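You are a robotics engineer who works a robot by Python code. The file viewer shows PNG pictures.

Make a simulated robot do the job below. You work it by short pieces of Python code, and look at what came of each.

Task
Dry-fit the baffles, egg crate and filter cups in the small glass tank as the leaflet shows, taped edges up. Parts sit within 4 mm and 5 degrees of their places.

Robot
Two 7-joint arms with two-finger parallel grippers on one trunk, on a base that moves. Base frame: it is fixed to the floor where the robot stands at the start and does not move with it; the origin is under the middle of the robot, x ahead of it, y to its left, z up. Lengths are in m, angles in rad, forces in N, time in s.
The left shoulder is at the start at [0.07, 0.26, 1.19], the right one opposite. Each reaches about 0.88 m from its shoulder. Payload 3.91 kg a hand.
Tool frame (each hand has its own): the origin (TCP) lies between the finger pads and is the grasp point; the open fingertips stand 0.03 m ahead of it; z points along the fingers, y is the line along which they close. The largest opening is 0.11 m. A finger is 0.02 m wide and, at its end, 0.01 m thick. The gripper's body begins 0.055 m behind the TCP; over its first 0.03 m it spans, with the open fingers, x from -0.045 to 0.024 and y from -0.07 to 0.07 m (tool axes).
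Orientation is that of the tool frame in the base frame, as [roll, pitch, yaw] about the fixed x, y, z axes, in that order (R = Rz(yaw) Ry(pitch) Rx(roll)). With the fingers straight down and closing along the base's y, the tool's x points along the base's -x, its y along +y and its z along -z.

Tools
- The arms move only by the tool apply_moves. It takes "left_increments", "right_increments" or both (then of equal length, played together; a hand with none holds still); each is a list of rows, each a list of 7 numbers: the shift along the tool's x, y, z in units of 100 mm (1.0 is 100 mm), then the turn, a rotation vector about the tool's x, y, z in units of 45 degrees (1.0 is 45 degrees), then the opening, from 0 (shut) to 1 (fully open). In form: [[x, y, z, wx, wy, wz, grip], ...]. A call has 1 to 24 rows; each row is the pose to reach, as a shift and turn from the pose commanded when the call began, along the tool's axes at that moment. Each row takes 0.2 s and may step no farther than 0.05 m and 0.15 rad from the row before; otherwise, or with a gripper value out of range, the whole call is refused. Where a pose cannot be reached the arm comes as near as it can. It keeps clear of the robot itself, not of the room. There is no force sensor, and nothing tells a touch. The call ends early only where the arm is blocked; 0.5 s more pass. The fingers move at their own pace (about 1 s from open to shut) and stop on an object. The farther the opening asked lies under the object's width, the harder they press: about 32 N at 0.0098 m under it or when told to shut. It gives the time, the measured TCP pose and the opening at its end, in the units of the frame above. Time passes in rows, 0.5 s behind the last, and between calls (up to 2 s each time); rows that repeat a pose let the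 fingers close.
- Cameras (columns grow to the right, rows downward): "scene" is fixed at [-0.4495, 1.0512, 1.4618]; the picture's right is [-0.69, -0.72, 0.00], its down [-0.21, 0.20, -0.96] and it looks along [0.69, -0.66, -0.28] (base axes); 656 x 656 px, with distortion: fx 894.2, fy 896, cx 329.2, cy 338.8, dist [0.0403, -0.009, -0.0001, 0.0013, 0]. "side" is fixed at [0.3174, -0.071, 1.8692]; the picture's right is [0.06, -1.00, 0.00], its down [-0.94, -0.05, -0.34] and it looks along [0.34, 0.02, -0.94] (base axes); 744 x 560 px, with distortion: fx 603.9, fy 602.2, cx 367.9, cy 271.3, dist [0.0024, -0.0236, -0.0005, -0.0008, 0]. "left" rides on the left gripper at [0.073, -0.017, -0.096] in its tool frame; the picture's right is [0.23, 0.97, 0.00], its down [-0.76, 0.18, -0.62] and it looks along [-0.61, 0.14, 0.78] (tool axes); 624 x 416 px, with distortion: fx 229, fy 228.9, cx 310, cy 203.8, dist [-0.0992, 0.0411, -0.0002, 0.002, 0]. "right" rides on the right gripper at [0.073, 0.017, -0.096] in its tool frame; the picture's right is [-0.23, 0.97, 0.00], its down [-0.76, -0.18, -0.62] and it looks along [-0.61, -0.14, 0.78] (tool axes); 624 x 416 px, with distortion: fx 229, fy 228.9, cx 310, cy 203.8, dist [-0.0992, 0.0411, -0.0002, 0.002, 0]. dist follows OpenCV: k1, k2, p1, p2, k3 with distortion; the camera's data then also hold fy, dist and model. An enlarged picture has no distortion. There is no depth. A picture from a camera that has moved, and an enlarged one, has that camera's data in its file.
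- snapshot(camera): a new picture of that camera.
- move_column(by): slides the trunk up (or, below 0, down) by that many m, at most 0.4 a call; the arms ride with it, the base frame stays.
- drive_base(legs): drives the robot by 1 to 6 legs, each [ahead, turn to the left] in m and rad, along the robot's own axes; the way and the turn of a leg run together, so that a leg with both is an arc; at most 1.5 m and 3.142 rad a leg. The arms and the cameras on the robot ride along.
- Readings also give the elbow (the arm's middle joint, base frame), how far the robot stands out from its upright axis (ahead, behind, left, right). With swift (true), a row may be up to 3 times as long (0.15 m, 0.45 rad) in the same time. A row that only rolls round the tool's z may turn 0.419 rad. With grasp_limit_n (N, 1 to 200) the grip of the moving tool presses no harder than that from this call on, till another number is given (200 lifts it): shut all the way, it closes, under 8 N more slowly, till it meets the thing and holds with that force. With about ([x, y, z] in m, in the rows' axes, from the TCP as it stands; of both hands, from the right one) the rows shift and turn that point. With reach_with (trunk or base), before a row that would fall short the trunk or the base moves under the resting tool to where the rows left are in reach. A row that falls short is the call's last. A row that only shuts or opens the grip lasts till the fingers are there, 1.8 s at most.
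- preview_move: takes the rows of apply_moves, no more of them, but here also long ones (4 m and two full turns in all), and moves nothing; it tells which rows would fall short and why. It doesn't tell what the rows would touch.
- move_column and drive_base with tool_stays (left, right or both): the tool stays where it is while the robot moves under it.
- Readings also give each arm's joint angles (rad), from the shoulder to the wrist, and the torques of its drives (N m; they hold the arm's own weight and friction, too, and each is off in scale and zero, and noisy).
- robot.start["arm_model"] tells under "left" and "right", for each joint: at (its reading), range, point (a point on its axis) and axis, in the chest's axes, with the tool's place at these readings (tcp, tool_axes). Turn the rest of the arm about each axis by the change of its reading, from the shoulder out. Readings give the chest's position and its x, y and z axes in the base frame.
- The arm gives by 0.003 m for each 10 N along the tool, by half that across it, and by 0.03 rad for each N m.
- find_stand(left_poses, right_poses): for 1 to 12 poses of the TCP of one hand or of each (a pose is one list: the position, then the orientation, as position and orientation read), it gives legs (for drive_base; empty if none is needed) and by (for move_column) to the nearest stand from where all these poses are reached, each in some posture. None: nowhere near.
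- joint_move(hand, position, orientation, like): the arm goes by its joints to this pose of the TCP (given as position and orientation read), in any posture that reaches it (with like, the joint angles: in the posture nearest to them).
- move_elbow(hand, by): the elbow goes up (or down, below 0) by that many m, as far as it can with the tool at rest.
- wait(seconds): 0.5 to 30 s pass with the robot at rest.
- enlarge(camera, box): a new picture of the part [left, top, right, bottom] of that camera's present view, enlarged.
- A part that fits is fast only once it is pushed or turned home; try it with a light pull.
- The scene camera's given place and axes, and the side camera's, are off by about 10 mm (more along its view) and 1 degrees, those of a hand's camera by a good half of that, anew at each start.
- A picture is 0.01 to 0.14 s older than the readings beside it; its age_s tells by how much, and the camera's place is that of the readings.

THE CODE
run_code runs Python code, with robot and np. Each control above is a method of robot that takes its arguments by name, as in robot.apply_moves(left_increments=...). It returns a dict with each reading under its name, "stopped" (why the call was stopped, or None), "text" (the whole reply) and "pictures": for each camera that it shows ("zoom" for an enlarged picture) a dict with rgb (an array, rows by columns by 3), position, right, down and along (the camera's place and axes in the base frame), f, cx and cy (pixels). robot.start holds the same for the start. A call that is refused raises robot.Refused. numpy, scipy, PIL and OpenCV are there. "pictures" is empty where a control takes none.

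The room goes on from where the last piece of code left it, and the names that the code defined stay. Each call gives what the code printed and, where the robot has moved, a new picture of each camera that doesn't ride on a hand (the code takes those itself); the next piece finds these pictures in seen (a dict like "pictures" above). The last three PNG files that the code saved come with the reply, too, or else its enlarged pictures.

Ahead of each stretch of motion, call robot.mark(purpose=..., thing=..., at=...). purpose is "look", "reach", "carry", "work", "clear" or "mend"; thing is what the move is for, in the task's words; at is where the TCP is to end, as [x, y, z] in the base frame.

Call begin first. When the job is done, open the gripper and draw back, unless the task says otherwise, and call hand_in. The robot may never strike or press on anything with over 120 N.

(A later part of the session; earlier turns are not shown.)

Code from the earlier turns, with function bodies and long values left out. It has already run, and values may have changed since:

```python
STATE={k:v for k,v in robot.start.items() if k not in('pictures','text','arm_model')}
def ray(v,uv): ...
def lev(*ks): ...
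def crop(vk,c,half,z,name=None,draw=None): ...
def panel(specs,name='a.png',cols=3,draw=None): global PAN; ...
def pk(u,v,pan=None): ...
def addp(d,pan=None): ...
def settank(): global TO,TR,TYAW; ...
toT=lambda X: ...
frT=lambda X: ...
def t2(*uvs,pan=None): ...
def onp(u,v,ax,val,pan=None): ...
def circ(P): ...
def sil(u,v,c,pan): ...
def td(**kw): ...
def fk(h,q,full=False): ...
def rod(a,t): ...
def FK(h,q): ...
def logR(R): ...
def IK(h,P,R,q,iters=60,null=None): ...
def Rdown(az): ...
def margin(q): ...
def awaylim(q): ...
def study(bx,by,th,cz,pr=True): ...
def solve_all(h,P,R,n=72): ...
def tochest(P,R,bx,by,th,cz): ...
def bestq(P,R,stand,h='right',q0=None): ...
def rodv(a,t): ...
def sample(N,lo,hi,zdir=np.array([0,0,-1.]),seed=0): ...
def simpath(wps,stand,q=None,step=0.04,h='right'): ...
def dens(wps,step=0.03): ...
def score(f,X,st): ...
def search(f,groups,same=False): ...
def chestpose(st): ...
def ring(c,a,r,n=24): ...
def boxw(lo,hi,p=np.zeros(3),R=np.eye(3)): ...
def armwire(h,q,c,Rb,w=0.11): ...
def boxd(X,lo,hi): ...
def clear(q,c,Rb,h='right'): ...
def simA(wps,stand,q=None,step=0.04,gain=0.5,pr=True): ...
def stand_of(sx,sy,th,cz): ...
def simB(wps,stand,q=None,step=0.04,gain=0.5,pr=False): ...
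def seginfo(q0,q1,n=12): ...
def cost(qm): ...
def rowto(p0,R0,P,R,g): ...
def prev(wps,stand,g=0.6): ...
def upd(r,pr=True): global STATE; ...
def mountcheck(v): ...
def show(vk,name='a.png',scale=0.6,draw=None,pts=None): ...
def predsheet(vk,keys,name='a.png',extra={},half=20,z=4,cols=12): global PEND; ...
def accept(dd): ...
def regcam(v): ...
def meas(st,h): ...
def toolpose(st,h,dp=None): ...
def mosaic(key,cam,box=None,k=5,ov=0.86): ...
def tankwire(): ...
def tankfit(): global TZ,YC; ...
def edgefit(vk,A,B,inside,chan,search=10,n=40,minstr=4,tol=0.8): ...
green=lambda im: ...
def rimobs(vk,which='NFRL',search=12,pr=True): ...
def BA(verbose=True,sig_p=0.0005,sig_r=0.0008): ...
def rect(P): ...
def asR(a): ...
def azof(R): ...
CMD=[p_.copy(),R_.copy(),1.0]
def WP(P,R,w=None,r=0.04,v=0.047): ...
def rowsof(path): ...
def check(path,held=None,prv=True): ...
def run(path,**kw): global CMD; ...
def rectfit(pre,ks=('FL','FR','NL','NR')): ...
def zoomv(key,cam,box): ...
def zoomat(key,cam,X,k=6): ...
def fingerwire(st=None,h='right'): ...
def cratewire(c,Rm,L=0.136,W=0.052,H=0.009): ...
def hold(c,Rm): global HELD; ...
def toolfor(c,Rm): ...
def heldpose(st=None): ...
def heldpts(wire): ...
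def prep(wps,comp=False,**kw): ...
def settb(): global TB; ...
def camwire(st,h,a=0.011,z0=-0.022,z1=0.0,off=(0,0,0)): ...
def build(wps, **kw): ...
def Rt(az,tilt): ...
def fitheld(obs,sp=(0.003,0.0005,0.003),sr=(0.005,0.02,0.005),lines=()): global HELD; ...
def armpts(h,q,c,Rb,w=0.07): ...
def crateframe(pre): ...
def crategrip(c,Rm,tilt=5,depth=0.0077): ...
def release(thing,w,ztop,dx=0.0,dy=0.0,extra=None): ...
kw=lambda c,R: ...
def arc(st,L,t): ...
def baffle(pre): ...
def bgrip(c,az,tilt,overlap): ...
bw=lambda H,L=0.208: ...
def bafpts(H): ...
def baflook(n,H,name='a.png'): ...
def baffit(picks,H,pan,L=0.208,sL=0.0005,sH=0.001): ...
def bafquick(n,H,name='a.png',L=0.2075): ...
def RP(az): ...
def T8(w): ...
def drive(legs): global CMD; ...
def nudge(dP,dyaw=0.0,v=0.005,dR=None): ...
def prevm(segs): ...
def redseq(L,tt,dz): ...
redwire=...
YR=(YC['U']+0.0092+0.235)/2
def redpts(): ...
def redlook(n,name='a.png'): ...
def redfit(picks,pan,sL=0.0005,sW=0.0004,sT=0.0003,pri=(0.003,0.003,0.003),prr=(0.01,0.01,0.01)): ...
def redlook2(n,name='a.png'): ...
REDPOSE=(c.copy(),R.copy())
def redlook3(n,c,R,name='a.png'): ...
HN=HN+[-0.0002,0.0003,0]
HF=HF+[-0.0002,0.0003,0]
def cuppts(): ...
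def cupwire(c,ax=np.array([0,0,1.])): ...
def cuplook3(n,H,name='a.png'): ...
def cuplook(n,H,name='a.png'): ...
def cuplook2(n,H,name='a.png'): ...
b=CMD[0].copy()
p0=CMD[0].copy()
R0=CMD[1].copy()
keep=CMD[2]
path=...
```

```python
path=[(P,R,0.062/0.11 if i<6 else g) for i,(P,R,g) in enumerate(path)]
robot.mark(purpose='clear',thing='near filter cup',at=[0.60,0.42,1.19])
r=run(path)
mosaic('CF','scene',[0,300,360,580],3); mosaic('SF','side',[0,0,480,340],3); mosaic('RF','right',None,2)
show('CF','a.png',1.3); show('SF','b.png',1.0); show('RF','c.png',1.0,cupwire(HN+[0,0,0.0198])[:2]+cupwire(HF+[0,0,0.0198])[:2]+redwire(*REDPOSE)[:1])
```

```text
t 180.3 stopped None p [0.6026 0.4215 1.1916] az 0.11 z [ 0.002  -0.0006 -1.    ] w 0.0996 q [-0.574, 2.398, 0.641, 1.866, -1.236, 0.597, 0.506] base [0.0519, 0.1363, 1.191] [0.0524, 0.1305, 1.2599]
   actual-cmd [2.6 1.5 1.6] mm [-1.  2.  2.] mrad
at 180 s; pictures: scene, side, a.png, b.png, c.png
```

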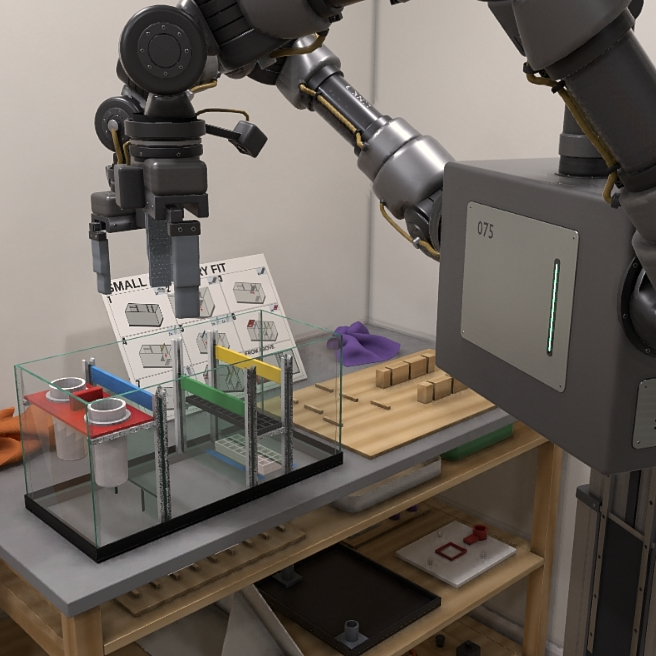

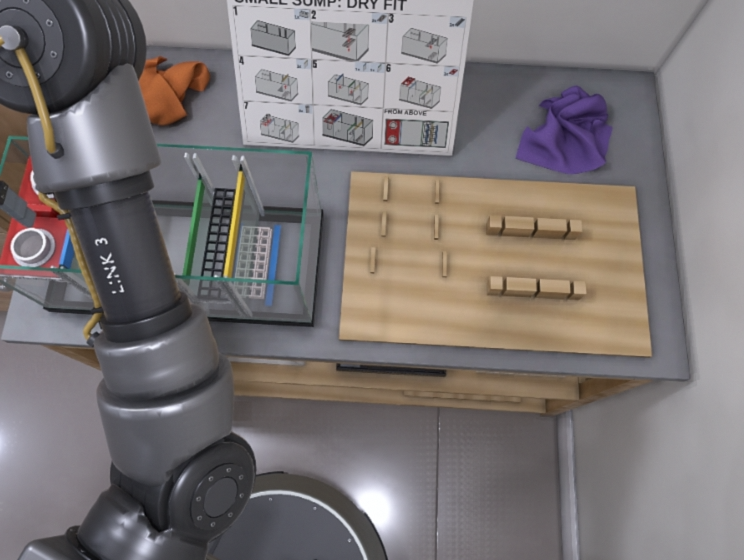

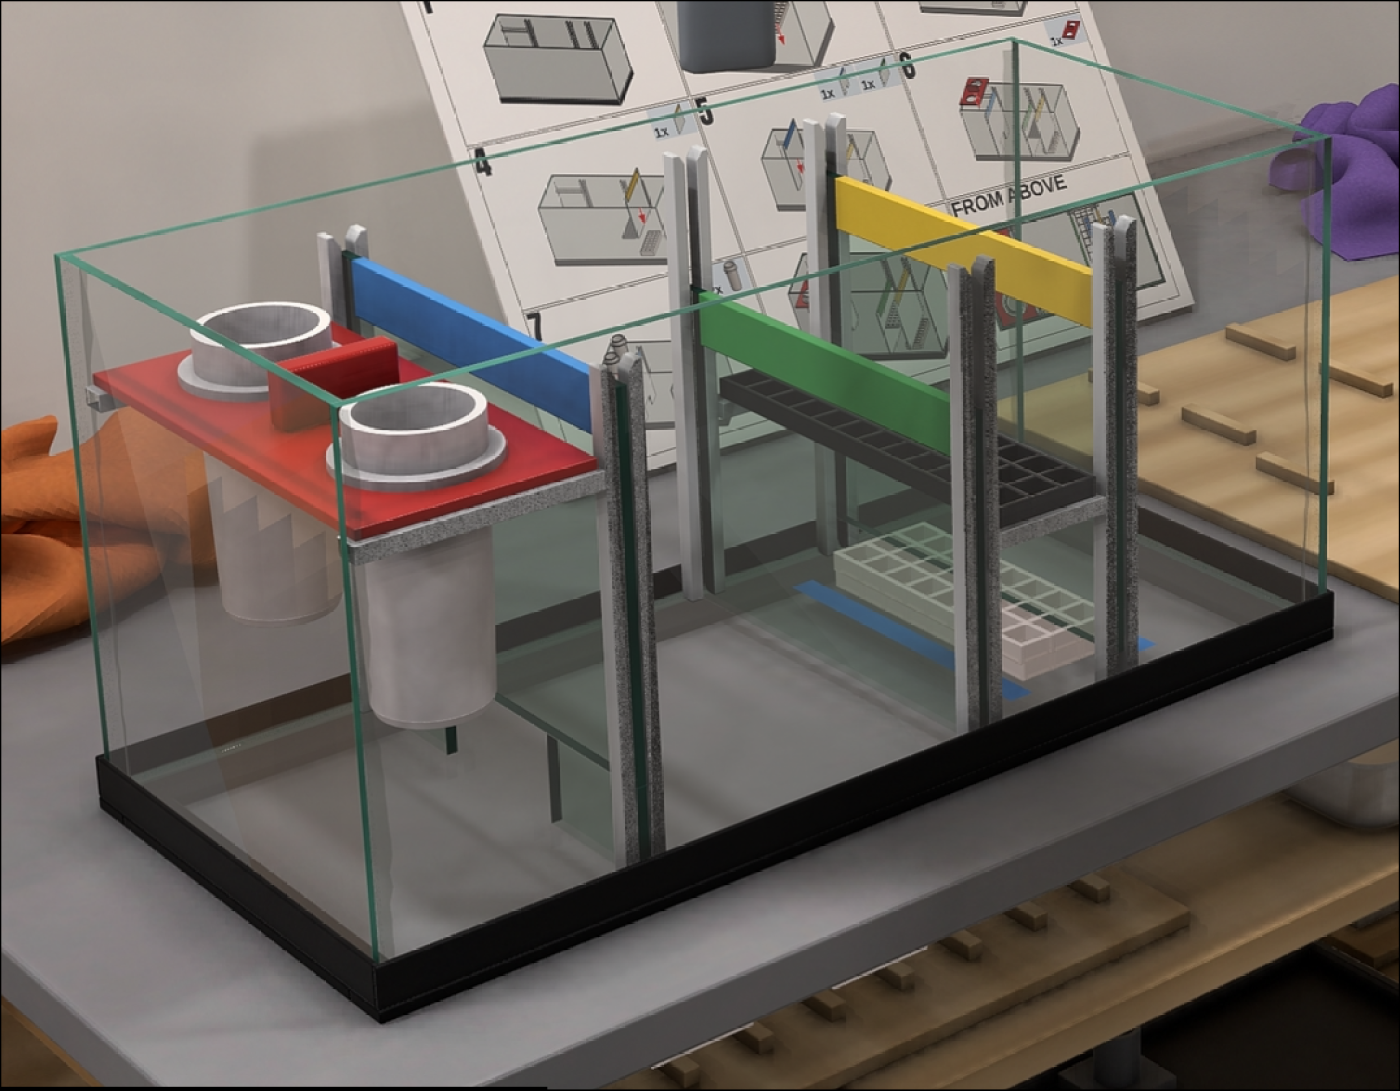

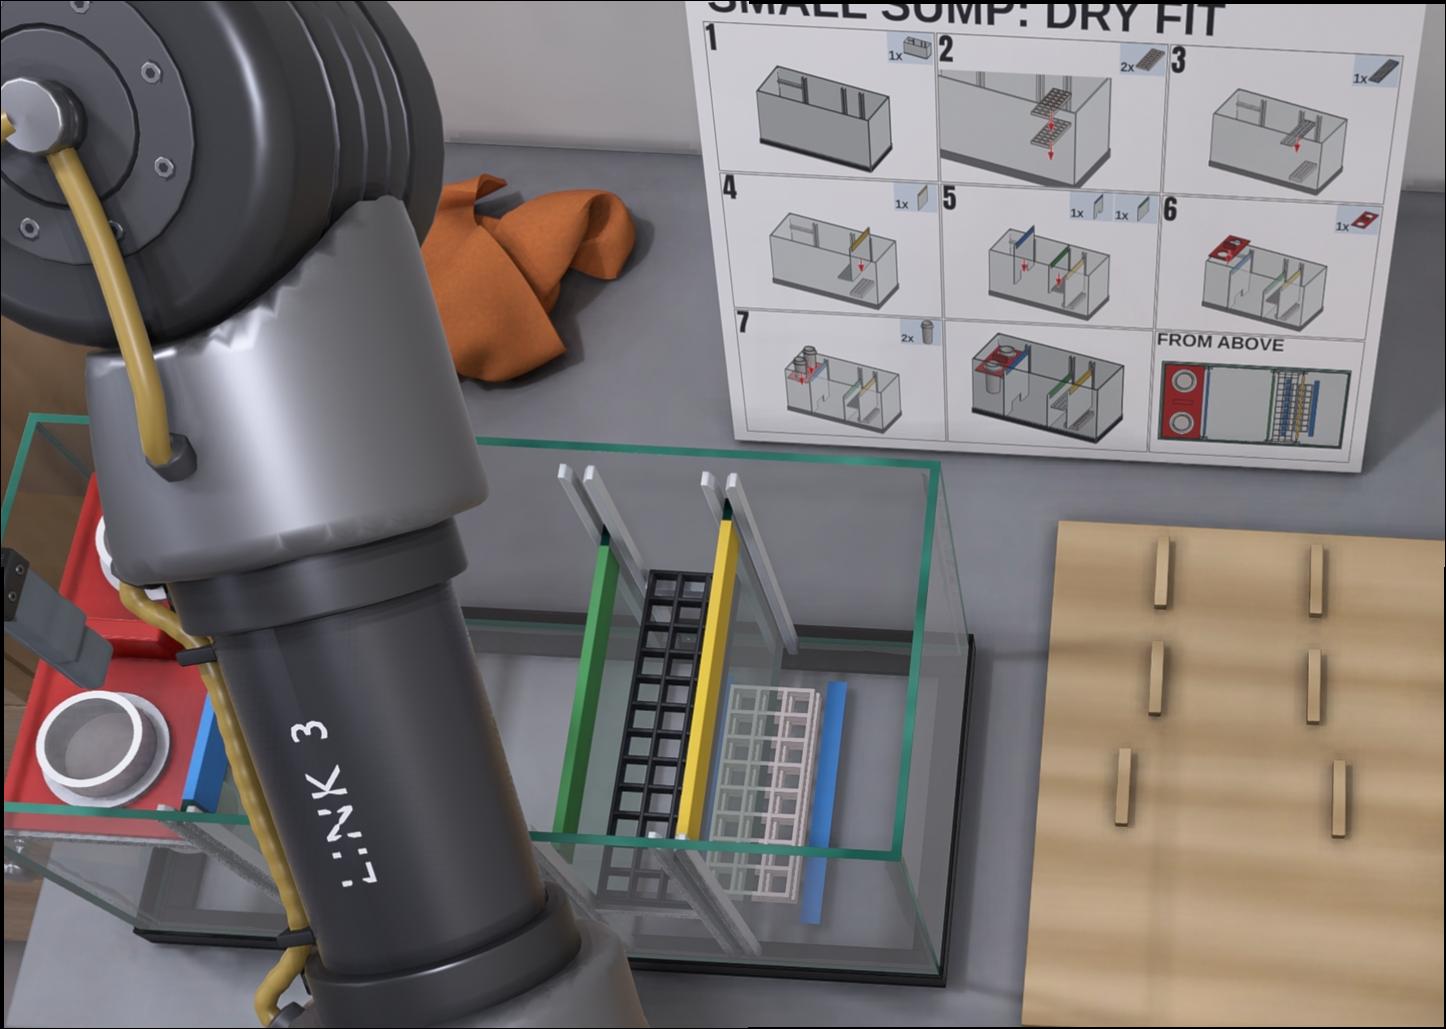

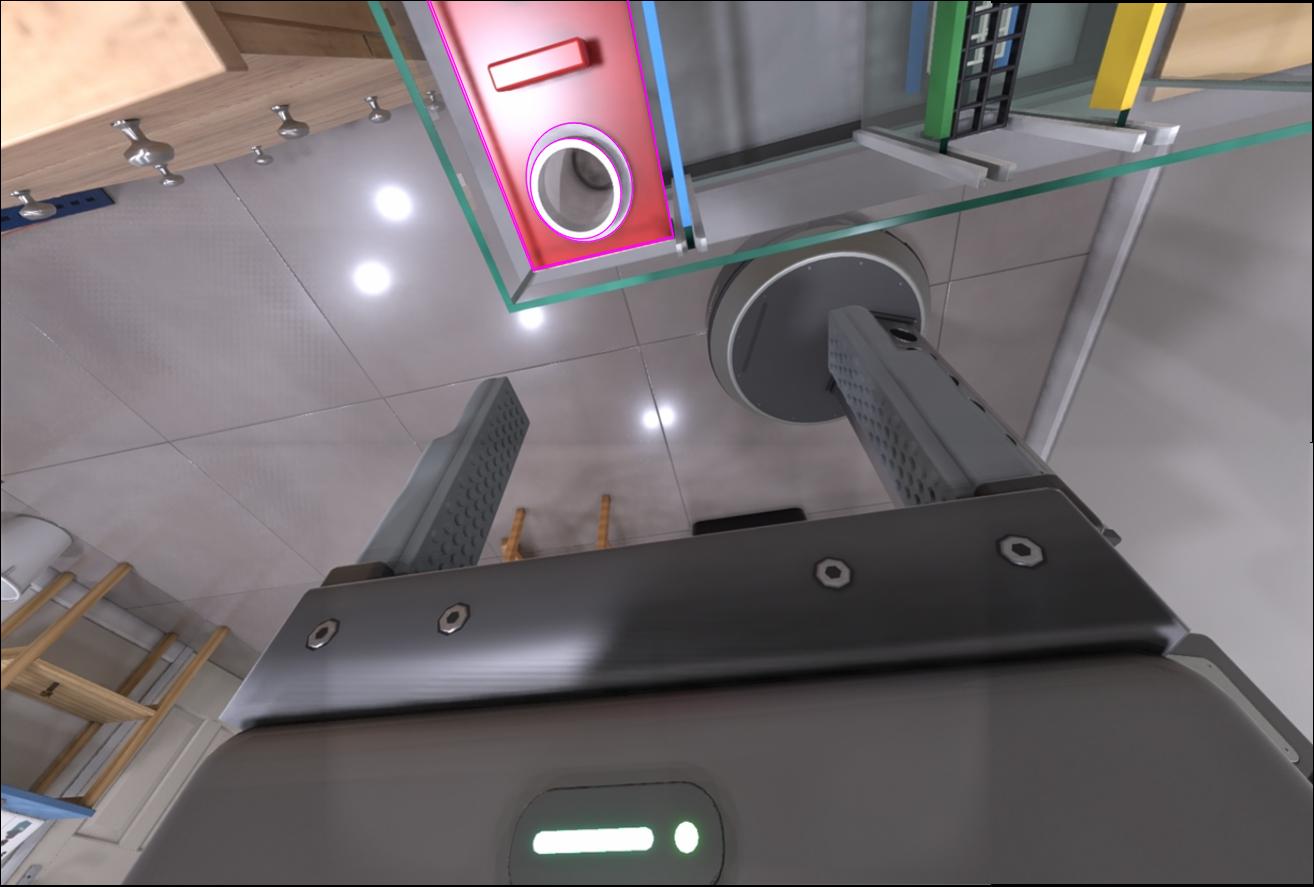

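```python
zoomat('CzN','scene',HN+[0,0,0.012],6); zoomat('CzF','scene',HF+[0,0,0.012],6); zoomat('SzN','side',HN+[0,0,0.012],6); zoomat('CzB','scene',HN-[0,0,0.09],6)
dr=cupwire(HN+[0,0,0.0198])+cupwire(HF+[0,0,0.0198])+boxw((-0.04985,-0.10325,0),(0.04985,0.10325,0.0043),*REDPOSE)+[(s,(0,255,255)) for s in tankwire()]
panel([('CzF',HF+[0,0,0.012],(220,170),1.6),('CzN',HN+[0,0,0.012],(220,170),1.6),('SzN',HN+[0,0,0.012],(220,170),1.6),('CzB',HN-[0,0,0.09],(220,170),1.6)],'a.png',cols=2,draw=dr)
zoomv('Lz','side',[310,95,460,160]); show('Lz','b.png',1.8)
print(toT(HN),toT(HF),toT(REDPOSE[0]),YR)
```

```text
[-0.059   0.1829  0.9693] [0.061  0.1822 0.9694] [0.0012 0.1823 0.9694] 0.18308893126278525
at 180 s; pictures: a.png, b.png
```

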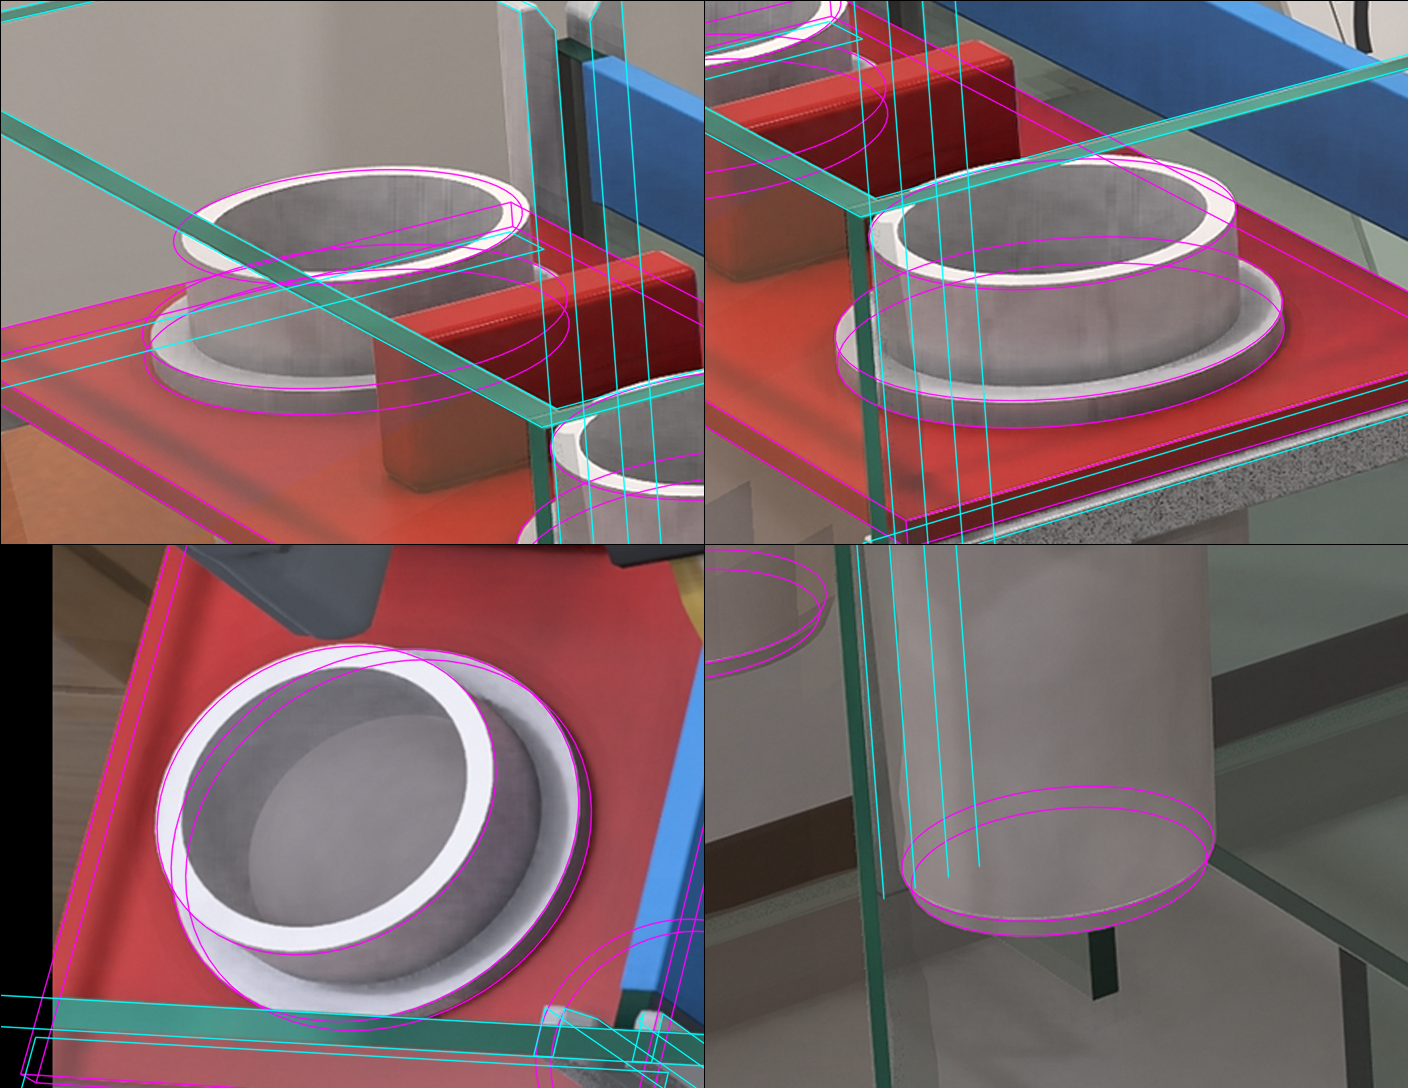

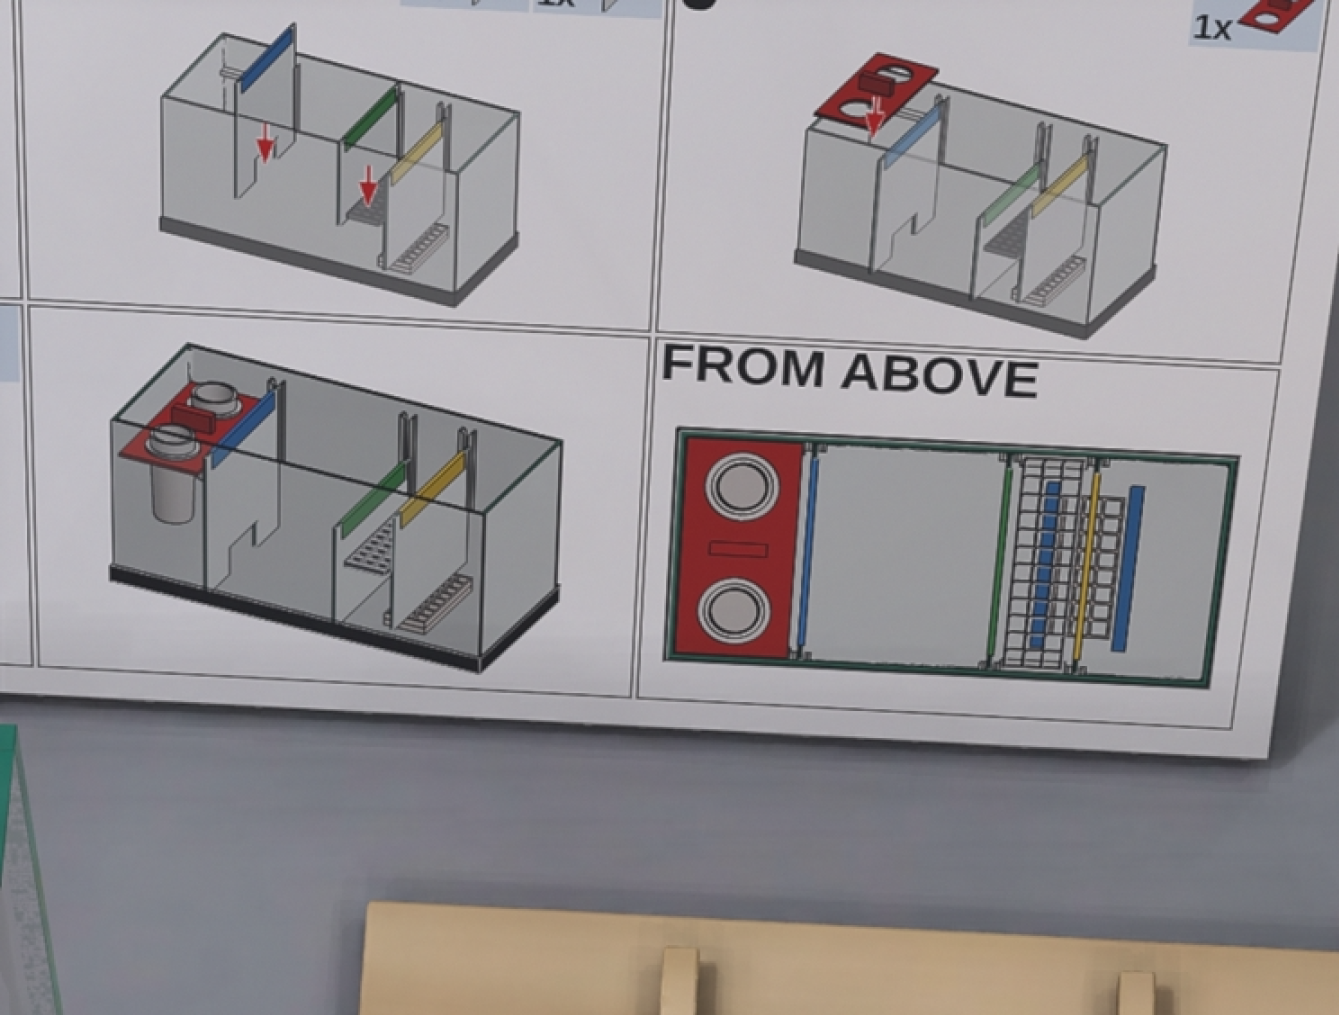

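Request:
hand_in()

```text
Handed in.
```

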